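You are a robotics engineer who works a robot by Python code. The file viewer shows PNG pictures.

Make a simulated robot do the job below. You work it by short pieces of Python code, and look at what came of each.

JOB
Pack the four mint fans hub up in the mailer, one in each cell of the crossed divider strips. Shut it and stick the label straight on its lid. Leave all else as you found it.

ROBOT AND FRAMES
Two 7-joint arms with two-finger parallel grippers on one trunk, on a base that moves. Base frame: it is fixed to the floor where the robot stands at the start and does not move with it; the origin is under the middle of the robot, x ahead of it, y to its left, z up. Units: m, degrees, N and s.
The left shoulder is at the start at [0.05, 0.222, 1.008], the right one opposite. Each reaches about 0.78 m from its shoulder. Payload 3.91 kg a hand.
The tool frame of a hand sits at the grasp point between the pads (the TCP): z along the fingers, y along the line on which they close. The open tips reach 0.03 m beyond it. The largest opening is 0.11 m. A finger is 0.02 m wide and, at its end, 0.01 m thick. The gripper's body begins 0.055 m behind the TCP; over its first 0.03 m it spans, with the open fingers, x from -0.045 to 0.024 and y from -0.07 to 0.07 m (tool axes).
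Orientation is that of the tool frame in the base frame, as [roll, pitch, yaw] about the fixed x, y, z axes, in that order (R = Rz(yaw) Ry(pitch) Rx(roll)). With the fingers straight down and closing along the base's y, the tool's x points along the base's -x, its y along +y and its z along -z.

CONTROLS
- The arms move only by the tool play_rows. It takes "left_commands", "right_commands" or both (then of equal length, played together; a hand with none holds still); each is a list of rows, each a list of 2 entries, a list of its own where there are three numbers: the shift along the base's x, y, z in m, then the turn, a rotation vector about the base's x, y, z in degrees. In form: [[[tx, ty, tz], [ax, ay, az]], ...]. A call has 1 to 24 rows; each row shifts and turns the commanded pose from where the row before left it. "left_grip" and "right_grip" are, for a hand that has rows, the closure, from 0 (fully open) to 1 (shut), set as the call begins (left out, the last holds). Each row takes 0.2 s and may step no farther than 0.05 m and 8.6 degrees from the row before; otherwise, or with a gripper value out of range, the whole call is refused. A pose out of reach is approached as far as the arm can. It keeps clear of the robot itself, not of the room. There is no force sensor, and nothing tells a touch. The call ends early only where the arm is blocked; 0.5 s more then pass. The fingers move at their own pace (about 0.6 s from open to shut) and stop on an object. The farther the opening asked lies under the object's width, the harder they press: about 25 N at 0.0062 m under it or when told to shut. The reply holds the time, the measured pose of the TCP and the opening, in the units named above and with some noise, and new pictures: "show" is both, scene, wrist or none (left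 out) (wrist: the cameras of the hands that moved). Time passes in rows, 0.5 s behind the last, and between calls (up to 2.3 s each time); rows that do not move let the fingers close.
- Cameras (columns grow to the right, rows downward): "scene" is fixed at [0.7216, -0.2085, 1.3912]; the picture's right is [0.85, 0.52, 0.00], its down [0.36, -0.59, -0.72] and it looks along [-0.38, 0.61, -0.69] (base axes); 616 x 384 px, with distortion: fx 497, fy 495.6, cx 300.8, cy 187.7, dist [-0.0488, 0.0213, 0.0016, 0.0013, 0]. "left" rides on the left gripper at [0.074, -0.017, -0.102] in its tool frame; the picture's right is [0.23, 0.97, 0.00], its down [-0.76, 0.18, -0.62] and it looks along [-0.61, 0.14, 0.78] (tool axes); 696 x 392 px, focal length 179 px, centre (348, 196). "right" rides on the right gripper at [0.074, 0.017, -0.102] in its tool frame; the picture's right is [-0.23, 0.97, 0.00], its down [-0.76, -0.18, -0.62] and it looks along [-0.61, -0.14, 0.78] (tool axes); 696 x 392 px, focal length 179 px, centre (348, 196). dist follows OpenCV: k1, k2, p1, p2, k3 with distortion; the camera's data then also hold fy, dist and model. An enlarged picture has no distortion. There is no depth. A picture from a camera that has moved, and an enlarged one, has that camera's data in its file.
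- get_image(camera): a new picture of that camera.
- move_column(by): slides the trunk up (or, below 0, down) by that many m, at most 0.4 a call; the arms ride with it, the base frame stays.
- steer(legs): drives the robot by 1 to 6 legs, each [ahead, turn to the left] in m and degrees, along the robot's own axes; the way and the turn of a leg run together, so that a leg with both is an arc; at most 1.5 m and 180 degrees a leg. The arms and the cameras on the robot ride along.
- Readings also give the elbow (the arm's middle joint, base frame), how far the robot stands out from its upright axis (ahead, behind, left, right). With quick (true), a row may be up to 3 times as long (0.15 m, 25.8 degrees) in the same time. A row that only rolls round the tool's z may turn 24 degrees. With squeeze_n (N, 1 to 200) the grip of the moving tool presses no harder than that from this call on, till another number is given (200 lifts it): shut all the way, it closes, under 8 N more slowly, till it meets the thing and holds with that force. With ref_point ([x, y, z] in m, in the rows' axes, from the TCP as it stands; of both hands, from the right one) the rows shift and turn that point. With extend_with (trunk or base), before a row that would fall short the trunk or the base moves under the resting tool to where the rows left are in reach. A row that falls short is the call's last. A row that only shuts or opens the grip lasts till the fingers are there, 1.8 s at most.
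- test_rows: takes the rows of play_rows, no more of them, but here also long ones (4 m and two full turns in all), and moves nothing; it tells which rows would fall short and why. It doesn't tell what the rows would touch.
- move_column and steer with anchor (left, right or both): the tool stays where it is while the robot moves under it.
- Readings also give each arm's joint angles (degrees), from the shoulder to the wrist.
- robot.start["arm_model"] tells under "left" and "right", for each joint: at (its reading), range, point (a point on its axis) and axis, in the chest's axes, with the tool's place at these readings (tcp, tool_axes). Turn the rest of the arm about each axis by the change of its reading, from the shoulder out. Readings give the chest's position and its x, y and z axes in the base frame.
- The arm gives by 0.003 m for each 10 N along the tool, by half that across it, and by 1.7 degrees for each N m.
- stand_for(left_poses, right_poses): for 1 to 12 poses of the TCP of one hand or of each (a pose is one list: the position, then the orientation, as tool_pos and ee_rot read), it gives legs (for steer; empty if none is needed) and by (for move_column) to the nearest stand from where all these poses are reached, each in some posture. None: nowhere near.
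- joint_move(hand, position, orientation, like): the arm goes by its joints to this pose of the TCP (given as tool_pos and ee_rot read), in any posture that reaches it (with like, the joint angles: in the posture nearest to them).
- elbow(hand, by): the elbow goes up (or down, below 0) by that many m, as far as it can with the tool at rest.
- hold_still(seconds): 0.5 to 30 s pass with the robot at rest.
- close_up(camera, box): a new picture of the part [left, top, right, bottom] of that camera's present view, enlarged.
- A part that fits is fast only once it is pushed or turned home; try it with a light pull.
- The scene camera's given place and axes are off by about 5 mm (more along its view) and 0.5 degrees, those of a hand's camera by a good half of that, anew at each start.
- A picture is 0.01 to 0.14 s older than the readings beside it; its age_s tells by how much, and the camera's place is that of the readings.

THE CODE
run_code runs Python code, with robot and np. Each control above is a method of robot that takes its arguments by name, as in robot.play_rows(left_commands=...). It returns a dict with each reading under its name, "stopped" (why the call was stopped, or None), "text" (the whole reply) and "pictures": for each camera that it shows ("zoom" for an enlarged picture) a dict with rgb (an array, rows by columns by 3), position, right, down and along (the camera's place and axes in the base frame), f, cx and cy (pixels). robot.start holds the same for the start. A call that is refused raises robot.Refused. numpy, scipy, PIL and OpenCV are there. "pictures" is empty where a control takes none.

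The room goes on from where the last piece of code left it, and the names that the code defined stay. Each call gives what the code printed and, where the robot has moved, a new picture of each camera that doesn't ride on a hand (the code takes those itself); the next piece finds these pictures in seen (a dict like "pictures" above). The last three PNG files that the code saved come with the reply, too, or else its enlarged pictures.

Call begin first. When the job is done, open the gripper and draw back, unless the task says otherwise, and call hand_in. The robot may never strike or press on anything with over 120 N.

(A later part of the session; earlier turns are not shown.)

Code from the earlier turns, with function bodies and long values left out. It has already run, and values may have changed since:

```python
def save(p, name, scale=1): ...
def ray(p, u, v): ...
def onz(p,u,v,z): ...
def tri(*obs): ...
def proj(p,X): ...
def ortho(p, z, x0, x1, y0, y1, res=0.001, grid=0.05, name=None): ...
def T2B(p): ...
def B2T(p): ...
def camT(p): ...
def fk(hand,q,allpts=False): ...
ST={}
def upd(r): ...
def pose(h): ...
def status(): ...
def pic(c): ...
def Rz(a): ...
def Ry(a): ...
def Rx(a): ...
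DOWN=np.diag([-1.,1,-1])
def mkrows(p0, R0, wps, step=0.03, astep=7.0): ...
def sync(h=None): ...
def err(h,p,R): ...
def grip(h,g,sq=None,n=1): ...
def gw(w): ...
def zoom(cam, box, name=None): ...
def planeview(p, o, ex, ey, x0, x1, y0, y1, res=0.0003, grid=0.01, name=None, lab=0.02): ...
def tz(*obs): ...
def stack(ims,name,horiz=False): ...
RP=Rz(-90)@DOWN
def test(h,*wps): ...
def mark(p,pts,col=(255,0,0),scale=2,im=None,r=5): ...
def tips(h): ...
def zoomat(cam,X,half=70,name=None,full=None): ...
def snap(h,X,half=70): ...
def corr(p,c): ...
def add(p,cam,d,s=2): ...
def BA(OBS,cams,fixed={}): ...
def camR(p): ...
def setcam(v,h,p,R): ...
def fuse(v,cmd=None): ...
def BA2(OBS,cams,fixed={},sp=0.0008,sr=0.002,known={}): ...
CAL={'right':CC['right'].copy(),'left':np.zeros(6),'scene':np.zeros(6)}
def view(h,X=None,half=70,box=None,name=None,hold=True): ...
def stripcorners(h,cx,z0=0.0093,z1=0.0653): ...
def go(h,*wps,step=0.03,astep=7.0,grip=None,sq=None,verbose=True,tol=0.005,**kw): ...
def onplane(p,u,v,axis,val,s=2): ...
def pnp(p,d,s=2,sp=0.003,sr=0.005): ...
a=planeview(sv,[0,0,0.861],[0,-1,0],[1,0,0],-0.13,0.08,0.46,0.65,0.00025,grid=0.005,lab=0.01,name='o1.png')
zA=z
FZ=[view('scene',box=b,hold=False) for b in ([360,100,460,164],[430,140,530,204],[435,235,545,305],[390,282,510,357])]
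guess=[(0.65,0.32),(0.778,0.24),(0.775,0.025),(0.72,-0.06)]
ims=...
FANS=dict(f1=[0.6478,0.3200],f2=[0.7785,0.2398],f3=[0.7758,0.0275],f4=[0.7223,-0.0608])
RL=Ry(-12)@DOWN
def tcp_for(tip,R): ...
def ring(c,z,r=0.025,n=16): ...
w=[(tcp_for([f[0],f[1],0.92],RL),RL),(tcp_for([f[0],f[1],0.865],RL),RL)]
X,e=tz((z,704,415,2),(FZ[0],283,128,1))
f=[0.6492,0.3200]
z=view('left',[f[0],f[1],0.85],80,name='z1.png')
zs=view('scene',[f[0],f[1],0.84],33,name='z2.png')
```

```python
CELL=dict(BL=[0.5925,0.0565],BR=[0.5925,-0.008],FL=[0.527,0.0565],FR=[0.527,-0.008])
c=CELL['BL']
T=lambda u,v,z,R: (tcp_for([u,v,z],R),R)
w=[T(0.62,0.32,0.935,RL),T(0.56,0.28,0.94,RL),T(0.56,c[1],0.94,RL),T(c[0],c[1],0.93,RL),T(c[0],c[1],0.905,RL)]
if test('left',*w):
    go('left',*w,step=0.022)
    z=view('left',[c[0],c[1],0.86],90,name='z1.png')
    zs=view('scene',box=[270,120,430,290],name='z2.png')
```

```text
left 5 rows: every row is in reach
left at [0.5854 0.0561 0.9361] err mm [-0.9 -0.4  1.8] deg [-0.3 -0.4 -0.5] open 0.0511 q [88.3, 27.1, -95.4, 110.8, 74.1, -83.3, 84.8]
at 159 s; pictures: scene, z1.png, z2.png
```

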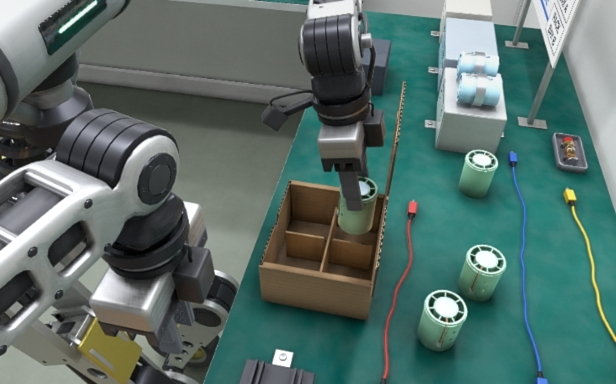

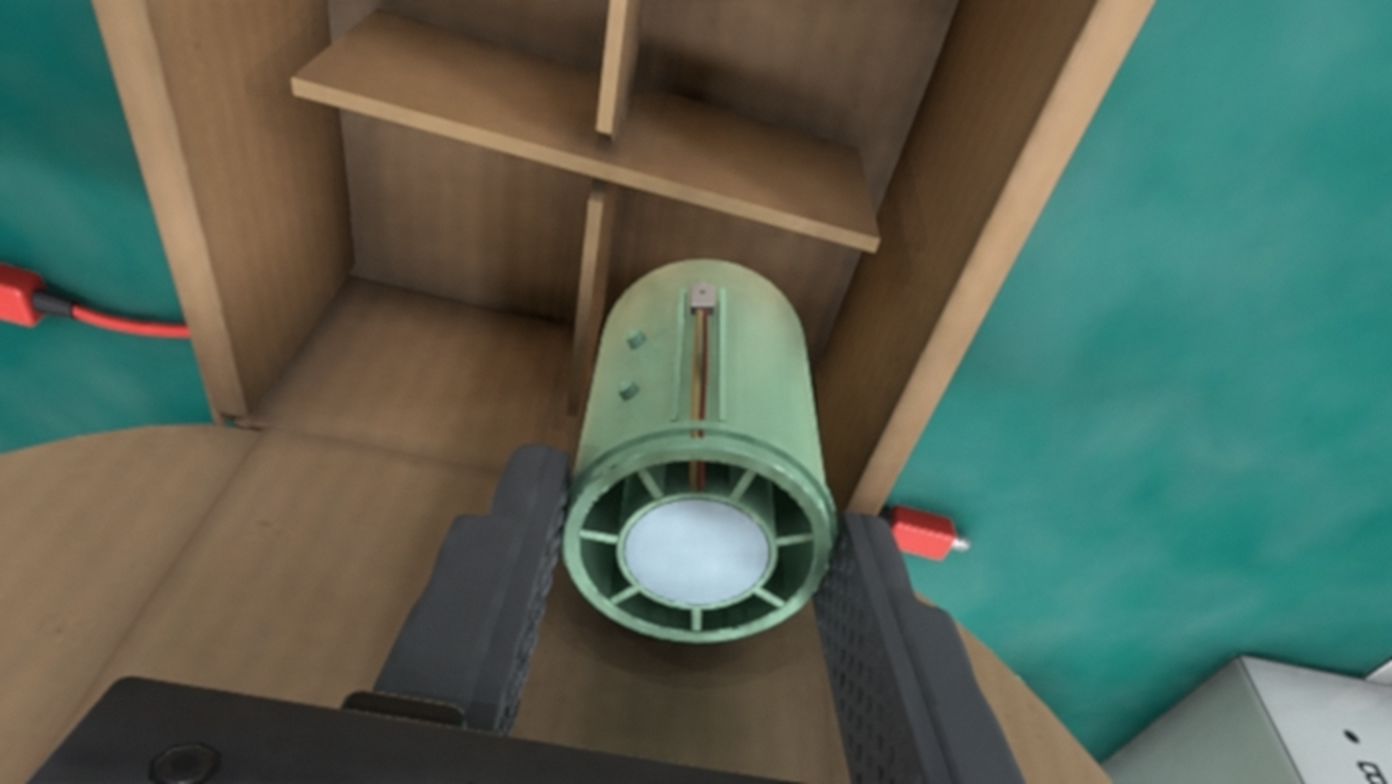

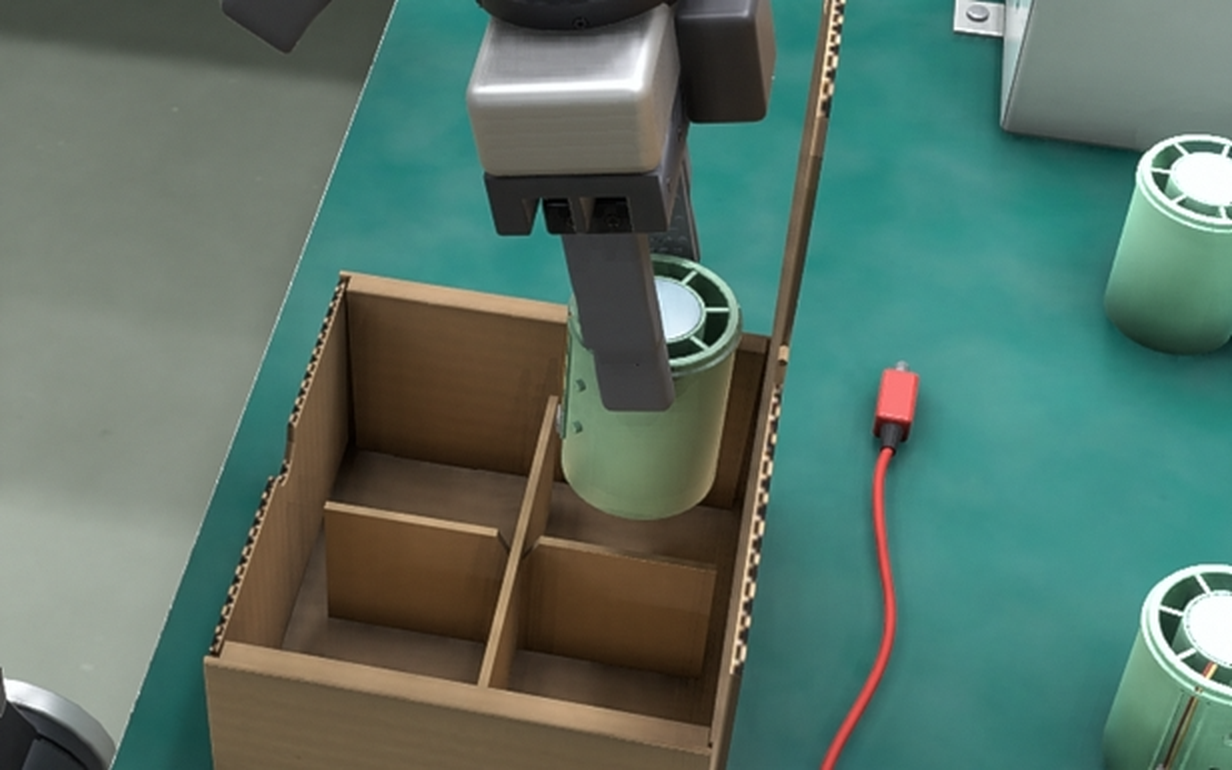

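```python
c=[0.594,0.0565]
go('left',T(c[0],c[1],0.90,RL),T(c[0],c[1],0.855,RL),step=0.012)
go('left',T(c[0],c[1],0.8425,RL),step=0.004)
zs=view('scene',box=[270,150,430,290],name='z1.png')
grip('left',gw(0.060),n=2)
go('left',T(c[0]-0.002,c[1],0.875,RL),step=0.012)
go('left',T(0.56,c[1],0.93,RL),T(0.56,0.27,0.93,RL))
zs=view('scene',box=[260,170,400,300],name='z2.png')
```

```text
left at [0.586  0.0561 0.8846] err mm [-1.7 -0.4  0.3] deg [-0.2 -0.4 -0.4] open 0.0511 q [82.8, 26.3, -98.8, 108.3, 67.6, -79.2, 85.0]
left at [0.5863 0.0555 0.873 ] err mm [-1.4 -1.   1.2] deg [-0.3 -0.4 -0.5] open 0.0511 q [81.5, 26.0, -99.6, 107.5, 66.1, -78.2, 85.1]
left opening 0.0599
left at [0.5859 0.0553 0.9051] err mm [ 0.1 -1.2  0.8] deg [-0.3 -0.2  0. ] open 0.0599 q [85.3, 26.7, -97.9, 109.7, 70.2, -80.7, 85.8]
left at [0.5545 0.2709 0.9604] err mm [0.7 0.9 1.1] deg [-0.4 -0.3  0. ] open 0.0599 q [88.8, 71.4, -91.9, 127.2, 77.8, -80.7, 56.8]
at 166 s; pictures: scene, z1.png, z2.png
```

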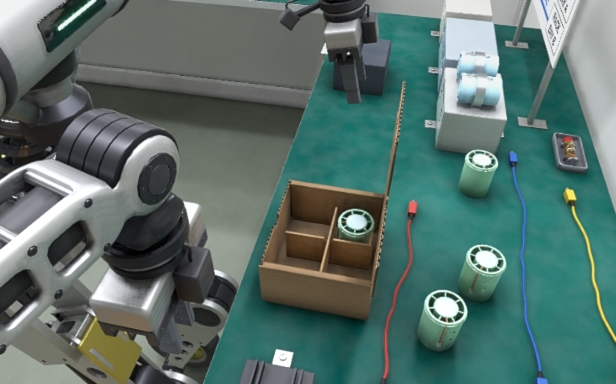

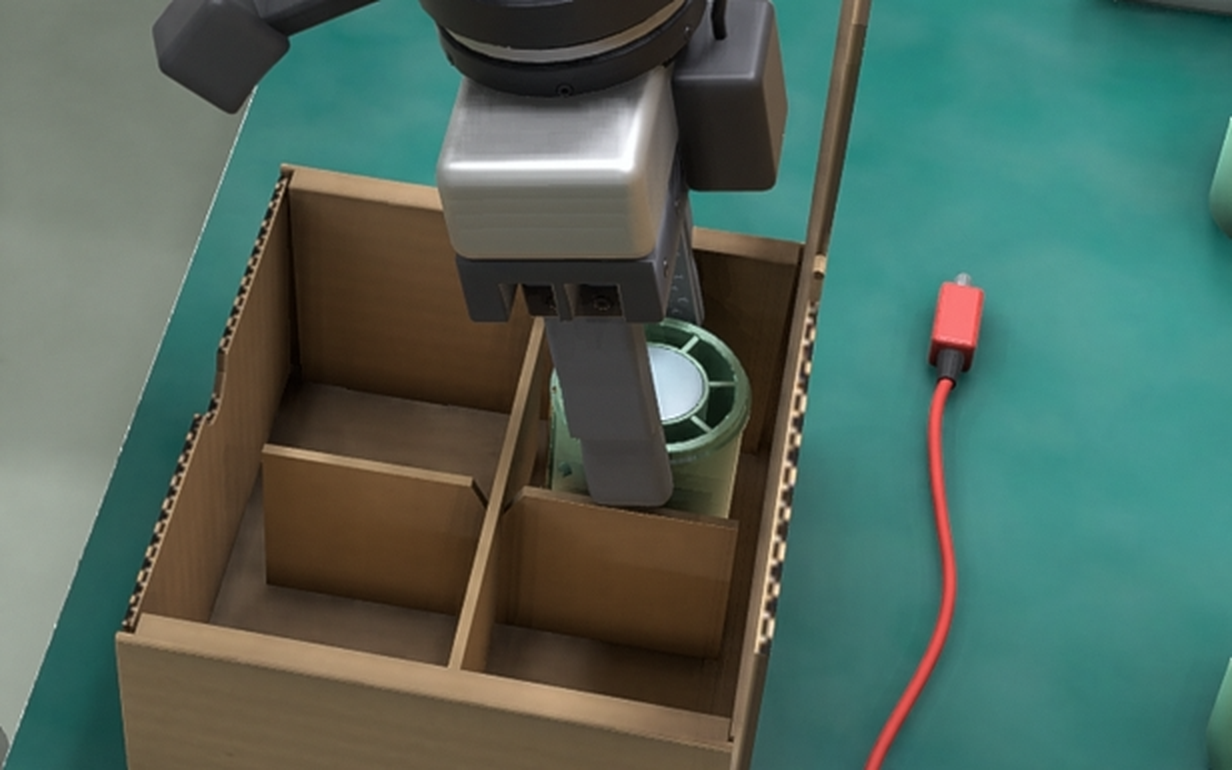

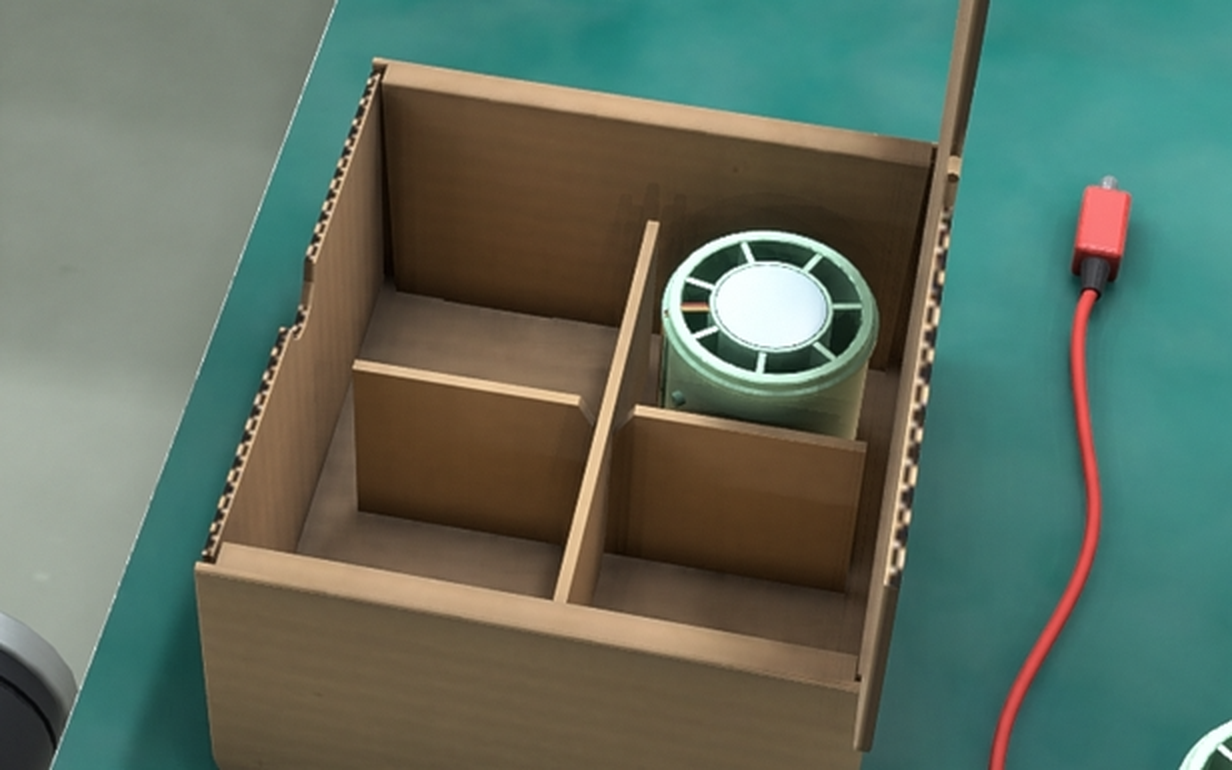

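```python
f=FANS['f2']
w=[T(0.75,0.275,0.91,RL),T(f[0],f[1],0.90,RL),T(f[0],f[1],0.865,RL)]
if test('left',*w,T(f[0],f[1],0.838,RL)):
    go('left',*w,grip=gw(0.075))
    z=view('left',[f[0],f[1],0.84],80)
    im=mark(z,ring(f,0.8467)); mark(z,tips('left'),(0,255,255),im=im); im.save('z1.png')
```

```text
left 4 rows: every row is in reach
left at [0.7708 0.2383 0.8959] err mm [-1.5 -1.5  1.6] deg [-0.2 -0.3 -0. ] open 0.0749 q [83.8, 33.6, -94.7, 64.5, 82.3, -69.9, 32.9]
at 169 s; pictures: scene, z1.png
```

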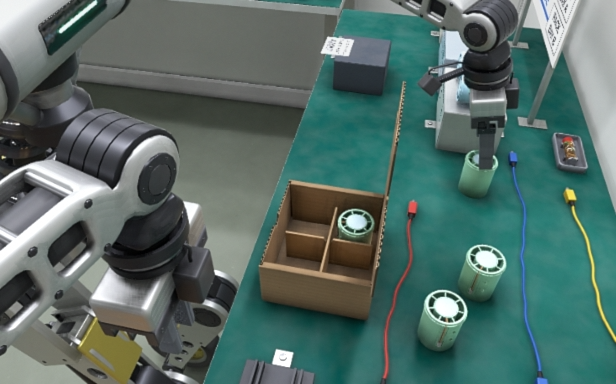

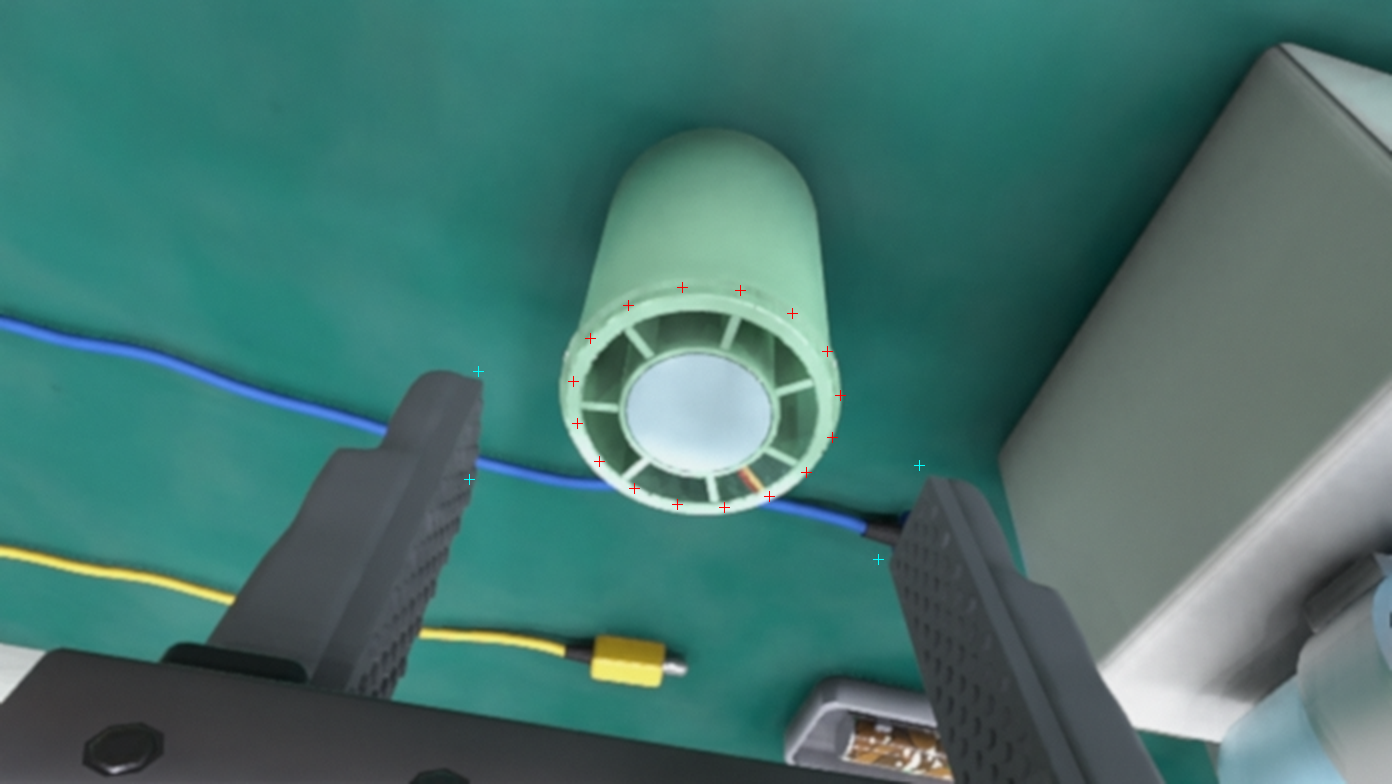

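```python
f=[0.7797,0.2398]
go('left',T(f[0],f[1],0.838,RL),step=0.01)
grip('left',gw(0.056),n=2); grip('left',1.0,n=2)
assert 0.048<ST['left_opening']<0.054
go('left',T(f[0],f[1],0.86,RL),step=0.008)
z=view('left',[f[0],f[1],0.85],80,name='z1.png')
c=[0.594,-0.008]
w=[T(0.76,0.275,0.90,RL),T(0.56,0.28,0.94,RL),T(0.56,c[1],0.94,RL),T(c[0],c[1],0.93,RL),T(c[0],c[1],0.905,RL)]
if test('left',*w,T(c[0],c[1],0.8425,RL)):
    go('left',*w,step=0.022)
    z=view('left',[c[0],c[1],0.86],90,name='z2.png')
    zs=view('scene',box=[270,140,430,300],name='z3.png')
```

```text
left at [0.774  0.2377 0.8678] err mm [ 0.5 -2.1  0.5] deg [-0.2 -0.3 -0. ] open 0.0749 q [80.8, 32.3, -94.8, 62.0, 81.2, -67.2, 32.2]
left opening 0.0559
left opening 0.0516
left at [0.7735 0.2378 0.8912] err mm [ 0.  -2.   1.9] deg [-0.2 -0.3  0.1] open 0.0516 q [82.8, 33.1, -93.8, 63.6, 81.5, -69.9, 32.5]
left 6 rows: every row is in reach
left at [ 0.5863 -0.0076  0.9358] err mm [-1.5  0.4  1.5] deg [-0.2 -0.3 -0. ] open 0.0516 q [88.2, 14.7, -94.9, 101.9, 74.9, -84.6, 88.6]
at 182 s; pictures: scene, z1.png, z2.png, z3.png
```

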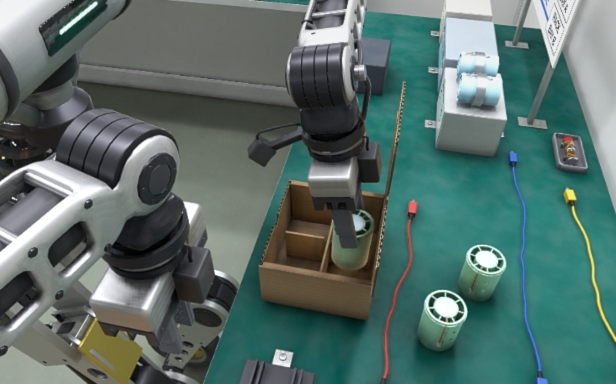

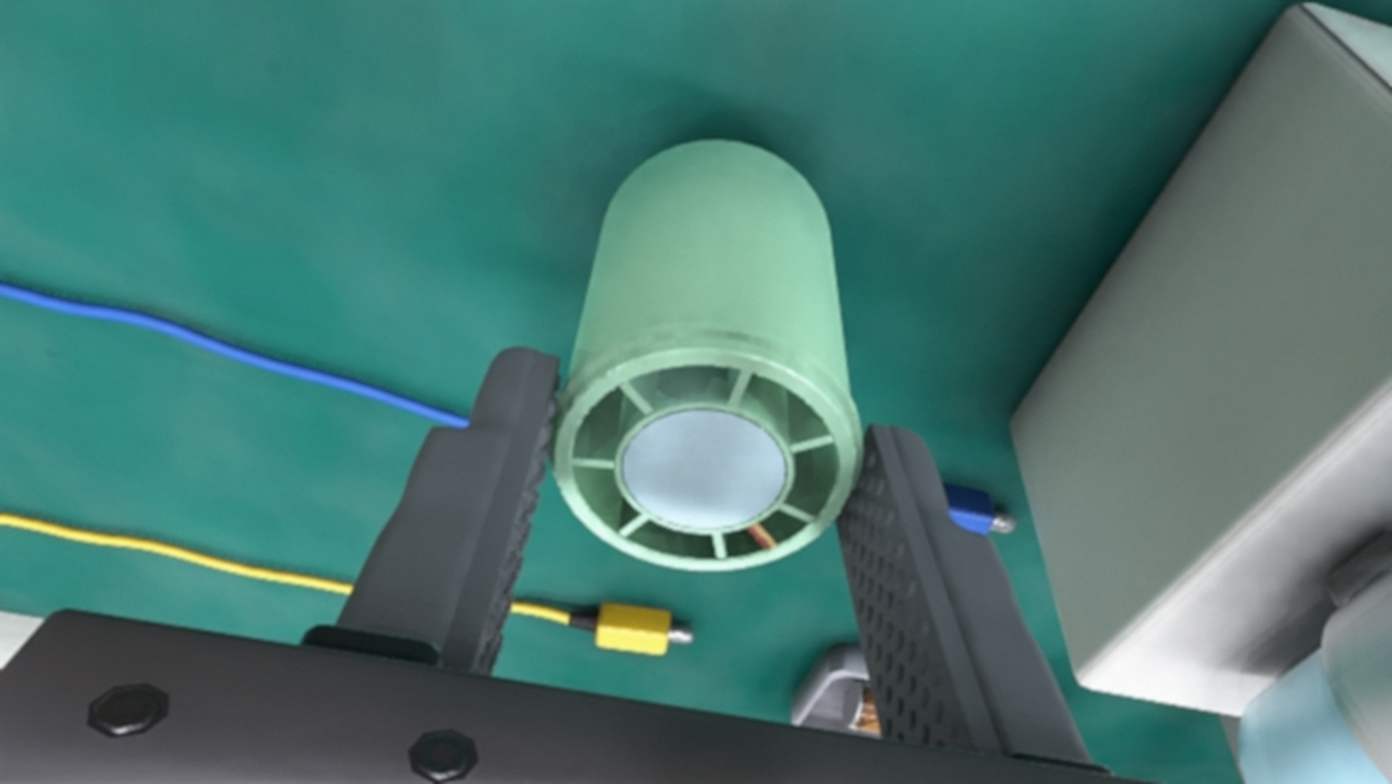

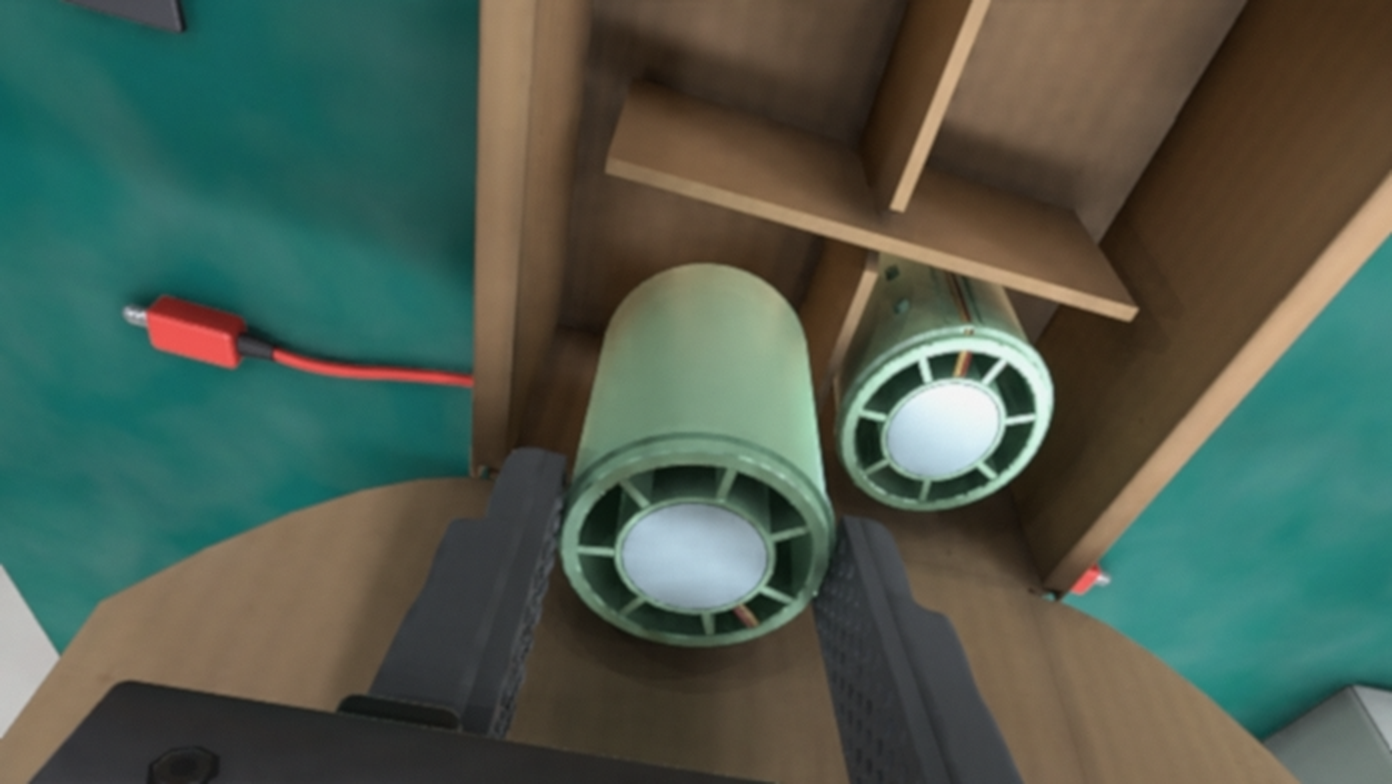

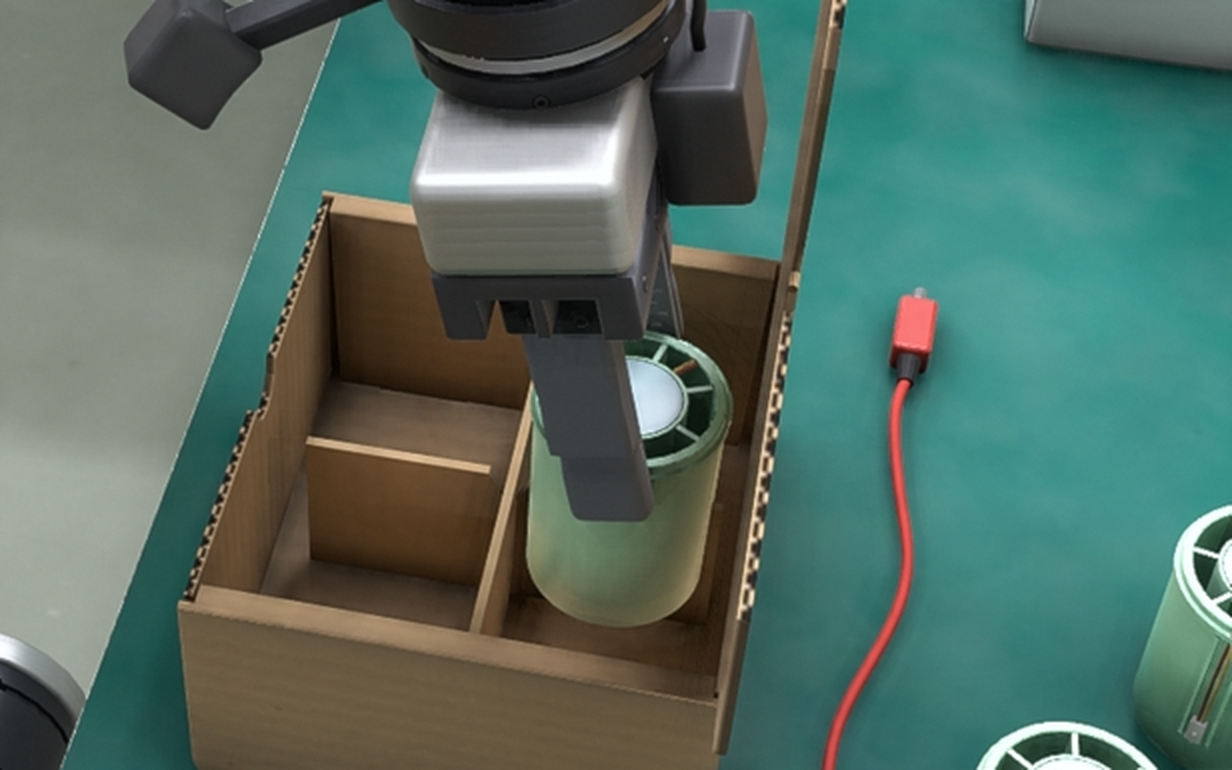

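```python
print(onplane(z,945,430,2,0.8507))
c=[0.5935,-0.009]
go('left',T(c[0],c[1],0.90,RL),T(c[0],c[1],0.855,RL),step=0.012)
go('left',T(c[0],c[1],0.8425,RL),step=0.004)
grip('left',gw(0.0575),n=2)
go('left',T(c[0]-0.002,c[1],0.875,RL),step=0.010)
go('left',T(0.55,c[1],0.93,RL),T(0.52,0.30,0.97,RL))
zs=view('scene',box=[260,170,400,300],name='z2.png')
```

```text
[0.5937 0.0547 0.8507]
left at [ 0.5867 -0.01    0.8843] err mm [-0.5 -1.  -0. ] deg [-0.2 -0.3 -0. ] open 0.0516 q [83.8, 13.6, -99.6, 99.7, 69.7, -79.7, 89.5]
left at [ 0.586  -0.0084  0.8719] err mm [-1.3  0.6  0.1] deg [-0.2 -0.3 -0. ] open 0.0516 q [82.5, 13.5, -100.4, 99.0, 68.3, -78.7, 89.4]
left opening 0.0574
left at [ 0.5843 -0.0089  0.9047] err mm [-1.   0.1  0.4] deg [-0.3 -0.3 -0.1] open 0.0574 q [85.3, 14.1, -97.4, 101.2, 71.4, -82.0, 89.5]
left at [0.5133 0.3009 0.9995] err mm [-0.4  0.9  0.2] deg [-0.3 -0.3 -0.1] open 0.0574 q [93.3, 82.7, -87.1, 134.2, 85.1, -86.2, 51.6]
at 190 s; pictures: scene, z2.png
```

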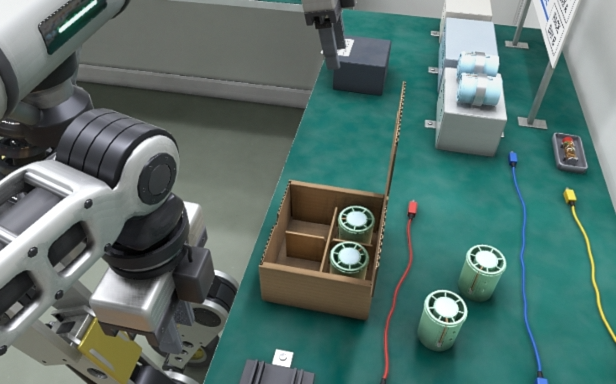

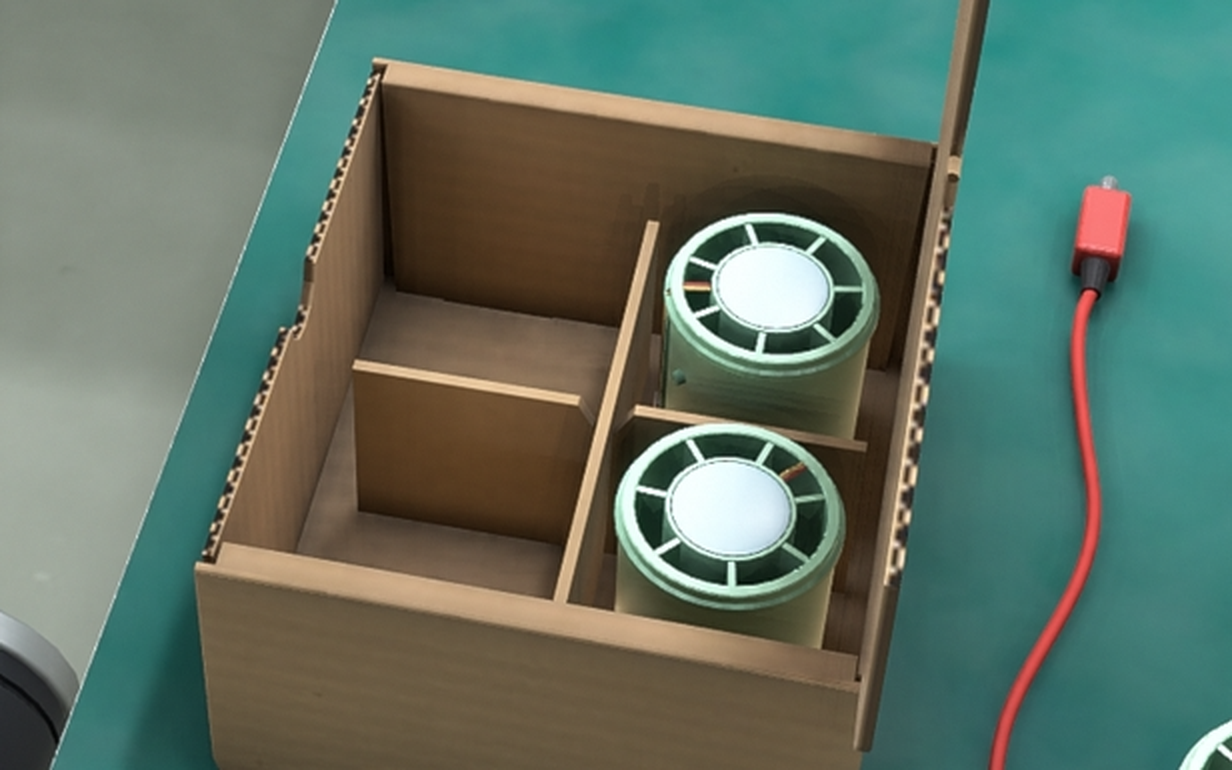

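```python
upd(robot.steer(legs=[[0.05,0]])); sync(); status()
RR=Rx(15)@RP
f=FANS['f4']
w=[([0.52,-0.25,0.97],Rz(-45)@DOWN),T(0.55,-0.25,0.92,RR),T(0.735,-0.25,0.91,RR),T(0.735,-0.08,0.90,RR),T(f[0],f[1],0.88,RR),T(f[0],f[1],0.865,RR)]
ok=test('right',*w,T(f[0],f[1],0.838,RR),T(0.7758,0.0275,0.88,RR),T(0.7758,0.0275,0.838,RR))
if ok:
    go('right',*w[:3],grip=gw(0.075)); status()
```

```text
left p [0.5615 0.3012 1.0004] x [-0.977  0.    -0.213] z [ 0.213 -0.003 -0.977] open 0.0574 q [93.3, 82.6, -87.1, 134.3, 85.1, -86.3, 51.8] elb [0.3287 0.5144 1.1645]
right p [ 0.4973 -0.2197  0.9802] x [-1.    -0.005  0.   ] z [-0.     0.002 -1.   ] open 0.0197 q [93.6, 68.2, -90.8, 142.1, -87.2, 90.4, -106.3] elb [ 0.3956 -0.4894  1.1676]
t 191.1 base [0.2076, 0.0703, 19.2] chest [0.2191 0.001  1.1593] travel [-0.401, 0.081] out [0.373, 0.293, 0.577, 0.547]
right 9 rows: every row is in reach
right at [ 0.7353 -0.2578  0.9387] err mm [ 0.3 -0.  -0.3] deg [ 0.1  0.2 -0.1] open 0.075 q [87.0, 49.4, -91.9, 79.7, -77.9, 78.2, -61.4]
left p [0.5613 0.3011 1.0006] x [-0.977  0.    -0.213] z [ 0.213 -0.003 -0.977] open 0.0574 q [93.3, 82.6, -86.7, 134.2, 85.4, -86.7, 51.8] elb [0.3272 0.5154 1.1584]
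right p [ 0.7353 -0.2578  0.9387] x [0.003 0.965 0.261] z [-0.003  0.261 -0.965] open 0.075 q [87.0, 49.4, -91.9, 79.7, -77.9, 78.2, -61.4] elb [ 0.4754 -0.4364  1.1441]
t 195.8 base [0.2079, 0.0704, 19.2] chest [ 0.2208 -0.0007  1.1563] travel [-0.401, 0.081] out [0.572, 0.293, 0.577, 0.497]
at 196 s; pictures: scene
```

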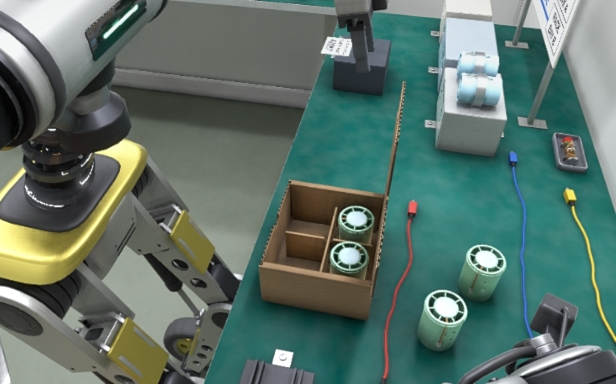

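```python
go('right',*w[3:],step=0.022); status()
z=view('right',[f[0],f[1],0.84],90)
im=mark(z,ring(f,0.8467)); mark(z,tips('right'),(0,255,255),im=im); im.save('z1.png')
```

```text
right at [ 0.7225 -0.068   0.8922] err mm [ 0.2  0.6 -1.8] deg [ 0.   0.1 -0.2] open 0.075 q [84.1, 26.5, -96.3, 80.6, -84.5, 68.2, -37.6]
left p [0.5614 0.3012 1.0005] x [-0.977  0.    -0.213] z [ 0.213 -0.003 -0.977] open 0.0574 q [95.0, 82.6, -88.6, 134.2, 85.4, -86.3, 51.8] elb [0.3298 0.5155 1.1641]
right p [ 0.7225 -0.068   0.8922] x [0.003 0.966 0.259] z [-0.001  0.259 -0.966] open 0.075 q [84.1, 26.5, -96.3, 80.6, -84.5, 68.2, -37.6] elb [ 0.5436 -0.3384  1.1272]
t 198.5 base [0.2079, 0.0704, 19.2] chest [ 0.221  -0.0006  1.1568] travel [-0.401, 0.081] out [0.56, 0.293, 0.577, 0.403]
at 199 s; pictures: scene, z1.png
```

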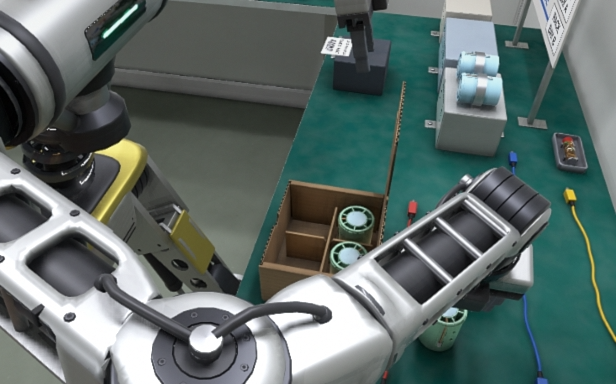

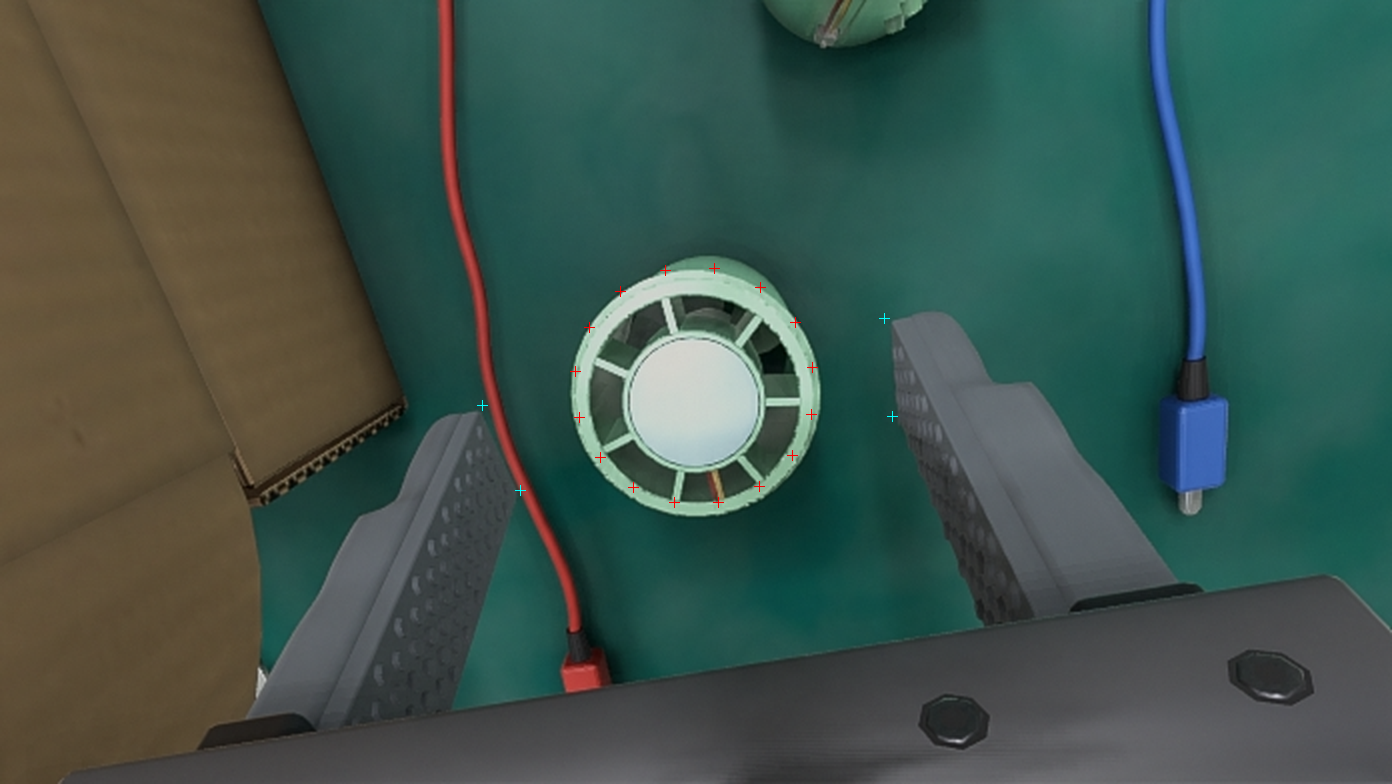

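```python
f=[0.7223,-0.062]
go('right',T(f[0],f[1],0.8385,RR),step=0.01)
grip('right',gw(0.056),n=2); grip('right',1.0,n=2)
assert 0.048<ST['right_opening']<0.054
go('right',T(f[0],f[1],0.865,RR),step=0.008)
z=view('right',[f[0],f[1],0.86],90,name='z1.png')
c=[0.527,0.0565]
w=[T(0.735,-0.25,0.90,RR),T(0.53,-0.25,0.94,RR),T(0.525,c[1],0.94,RR),T(c[0],c[1],0.905,RR)]
if test('right',*w,T(c[0],c[1],0.843,RR)):
    go('right',*w,step=0.022)
    z=view('right',[c[0],c[1],0.86],100)
    im=mark(z,ring(c,0.847)); im.save('z2.png')
```

```text
right at [ 0.7228 -0.0699  0.8667] err mm [ 0.5 -0.1 -0.8] deg [ 0.1  0.2 -0. ] open 0.075 q [81.4, 26.0, -97.3, 79.0, -86.1, 65.8, -38.6]
right opening 0.0558
right opening 0.0514
right at [ 0.7228 -0.0694  0.8943] err mm [0.5 0.3 0.3] deg [-0.1  0.1 -0.2] open 0.0514 q [83.9, 26.9, -96.0, 80.9, -84.7, 68.5, -37.6]
right 5 rows: every row is in reach
right at [0.5279 0.0481 0.9338] err mm [ 0.9 -0.6 -0.2] deg [ 0.1  0.2 -0.1] open 0.0514 q [86.1, 16.2, -95.4, 116.1, -99.0, 71.1, 11.1]
at 211 s; pictures: scene, z1.png, z2.png
```

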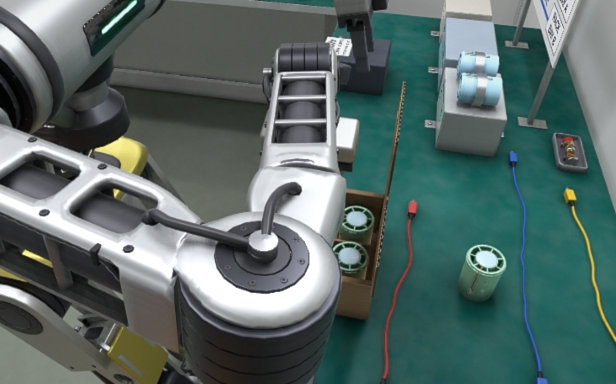

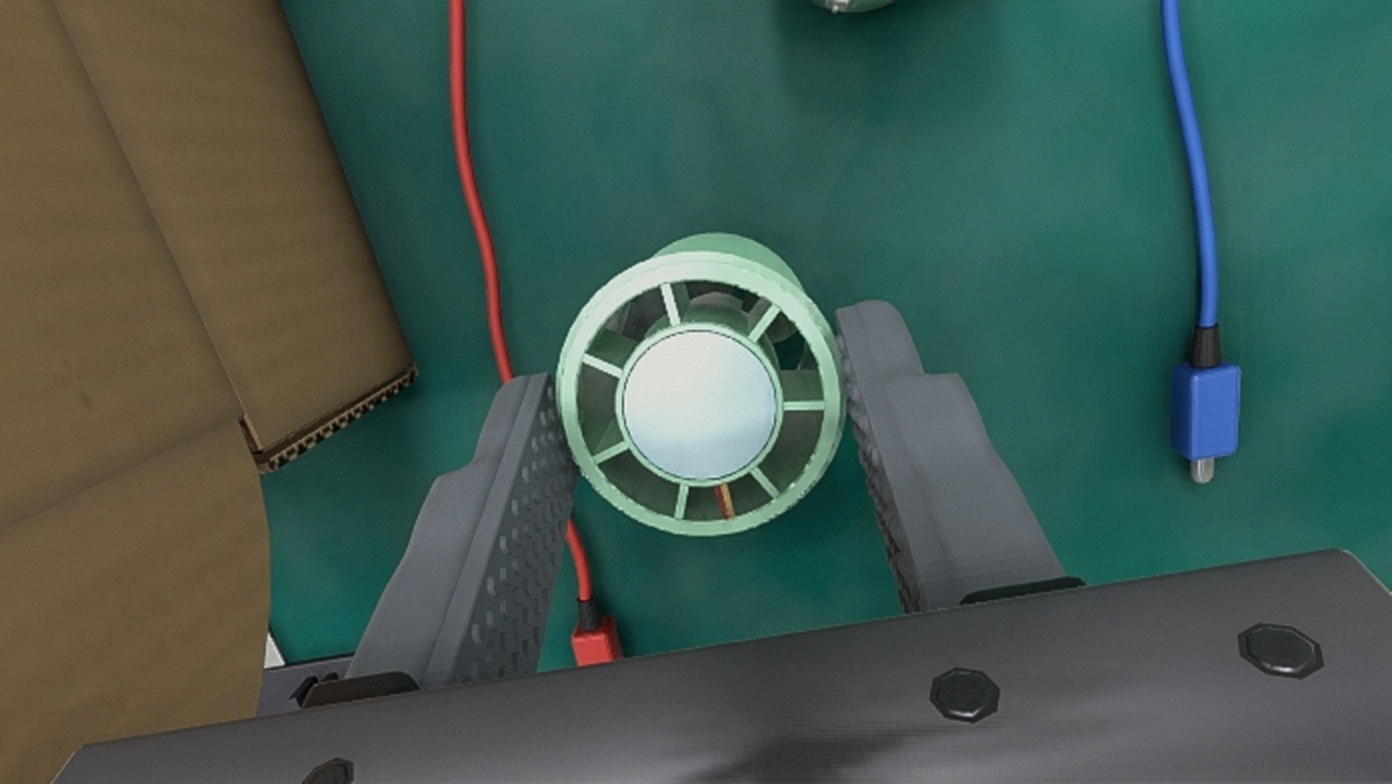

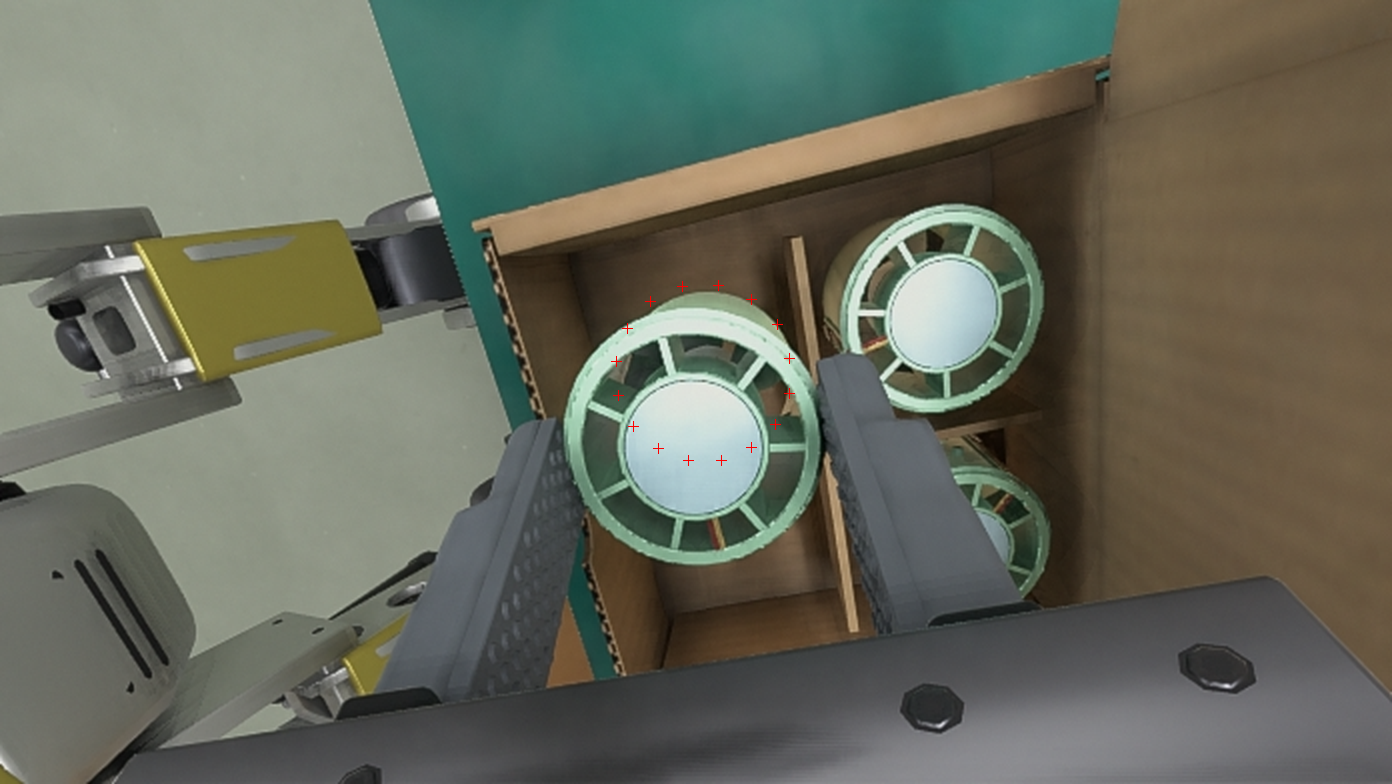

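```python
print('B left end',onplane(z,796,237,2,0.840),'back-left fan',onplane(z,943,312,2,0.8507),'held',onplane(z,694,447,2,0.905+0.0082), 'A back end',onplane(z,1040,414,2,0.84))
c=[0.5265,0.0570]
go('right',T(c[0],c[1],0.90,RR),T(c[0],c[1],0.855,RR),step=0.012)
go('right',T(c[0],c[1],0.8435,RR),step=0.004)
z=view('right',[c[0],c[1],0.85],100,name='z1.png')
grip('right',gw(0.0575),n=2)
go('right',T(c[0],c[1]-0.002,0.875,RR),step=0.010)
go('right',T(0.525,c[1]-0.01,0.92,RR),T(0.53,-0.25,0.92,RR),T(0.76,-0.25,0.91,RR),grip=gw(0.075))
zs=view('scene',box=[260,170,400,300],name='z2.png')
```

```text
B left end [0.5593 0.0866 0.84  ] back-left fan [0.5931 0.0602 0.8507] held [0.5285 0.0547 0.9132] A back end [0.6202 0.024  0.84  ]
right at [0.5259 0.0489 0.8835] err mm [-0.6 -0.3 -0.5] deg [ 0.1  0.1 -0.2] open 0.0514 q [80.7, 15.5, -100.4, 113.8, -106.3, 67.2, 11.0]
right at [0.5276 0.0499 0.8715] err mm [ 1.1  0.7 -1. ] deg [ 0.1  0.1 -0.2] open 0.0514 q [79.4, 15.4, -101.5, 113.0, -107.8, 66.3, 10.8]
right opening 0.0575
right at [0.5275 0.0475 0.9043] err mm [1.  0.3 0.3] deg [ 0.1  0.1 -0.2] open 0.0575 q [84.4, 16.2, -99.0, 115.6, -102.3, 68.1, 11.3]
right at [ 0.761  -0.2578  0.9376] err mm [ 1.  -0.1 -1.4] deg [ 0.1  0.2 -0.1] open 0.0745 q [86.8, 44.6, -92.3, 70.8, -76.7, 78.7, -65.5]
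at 221 s; pictures: scene, z1.png, z2.png
```

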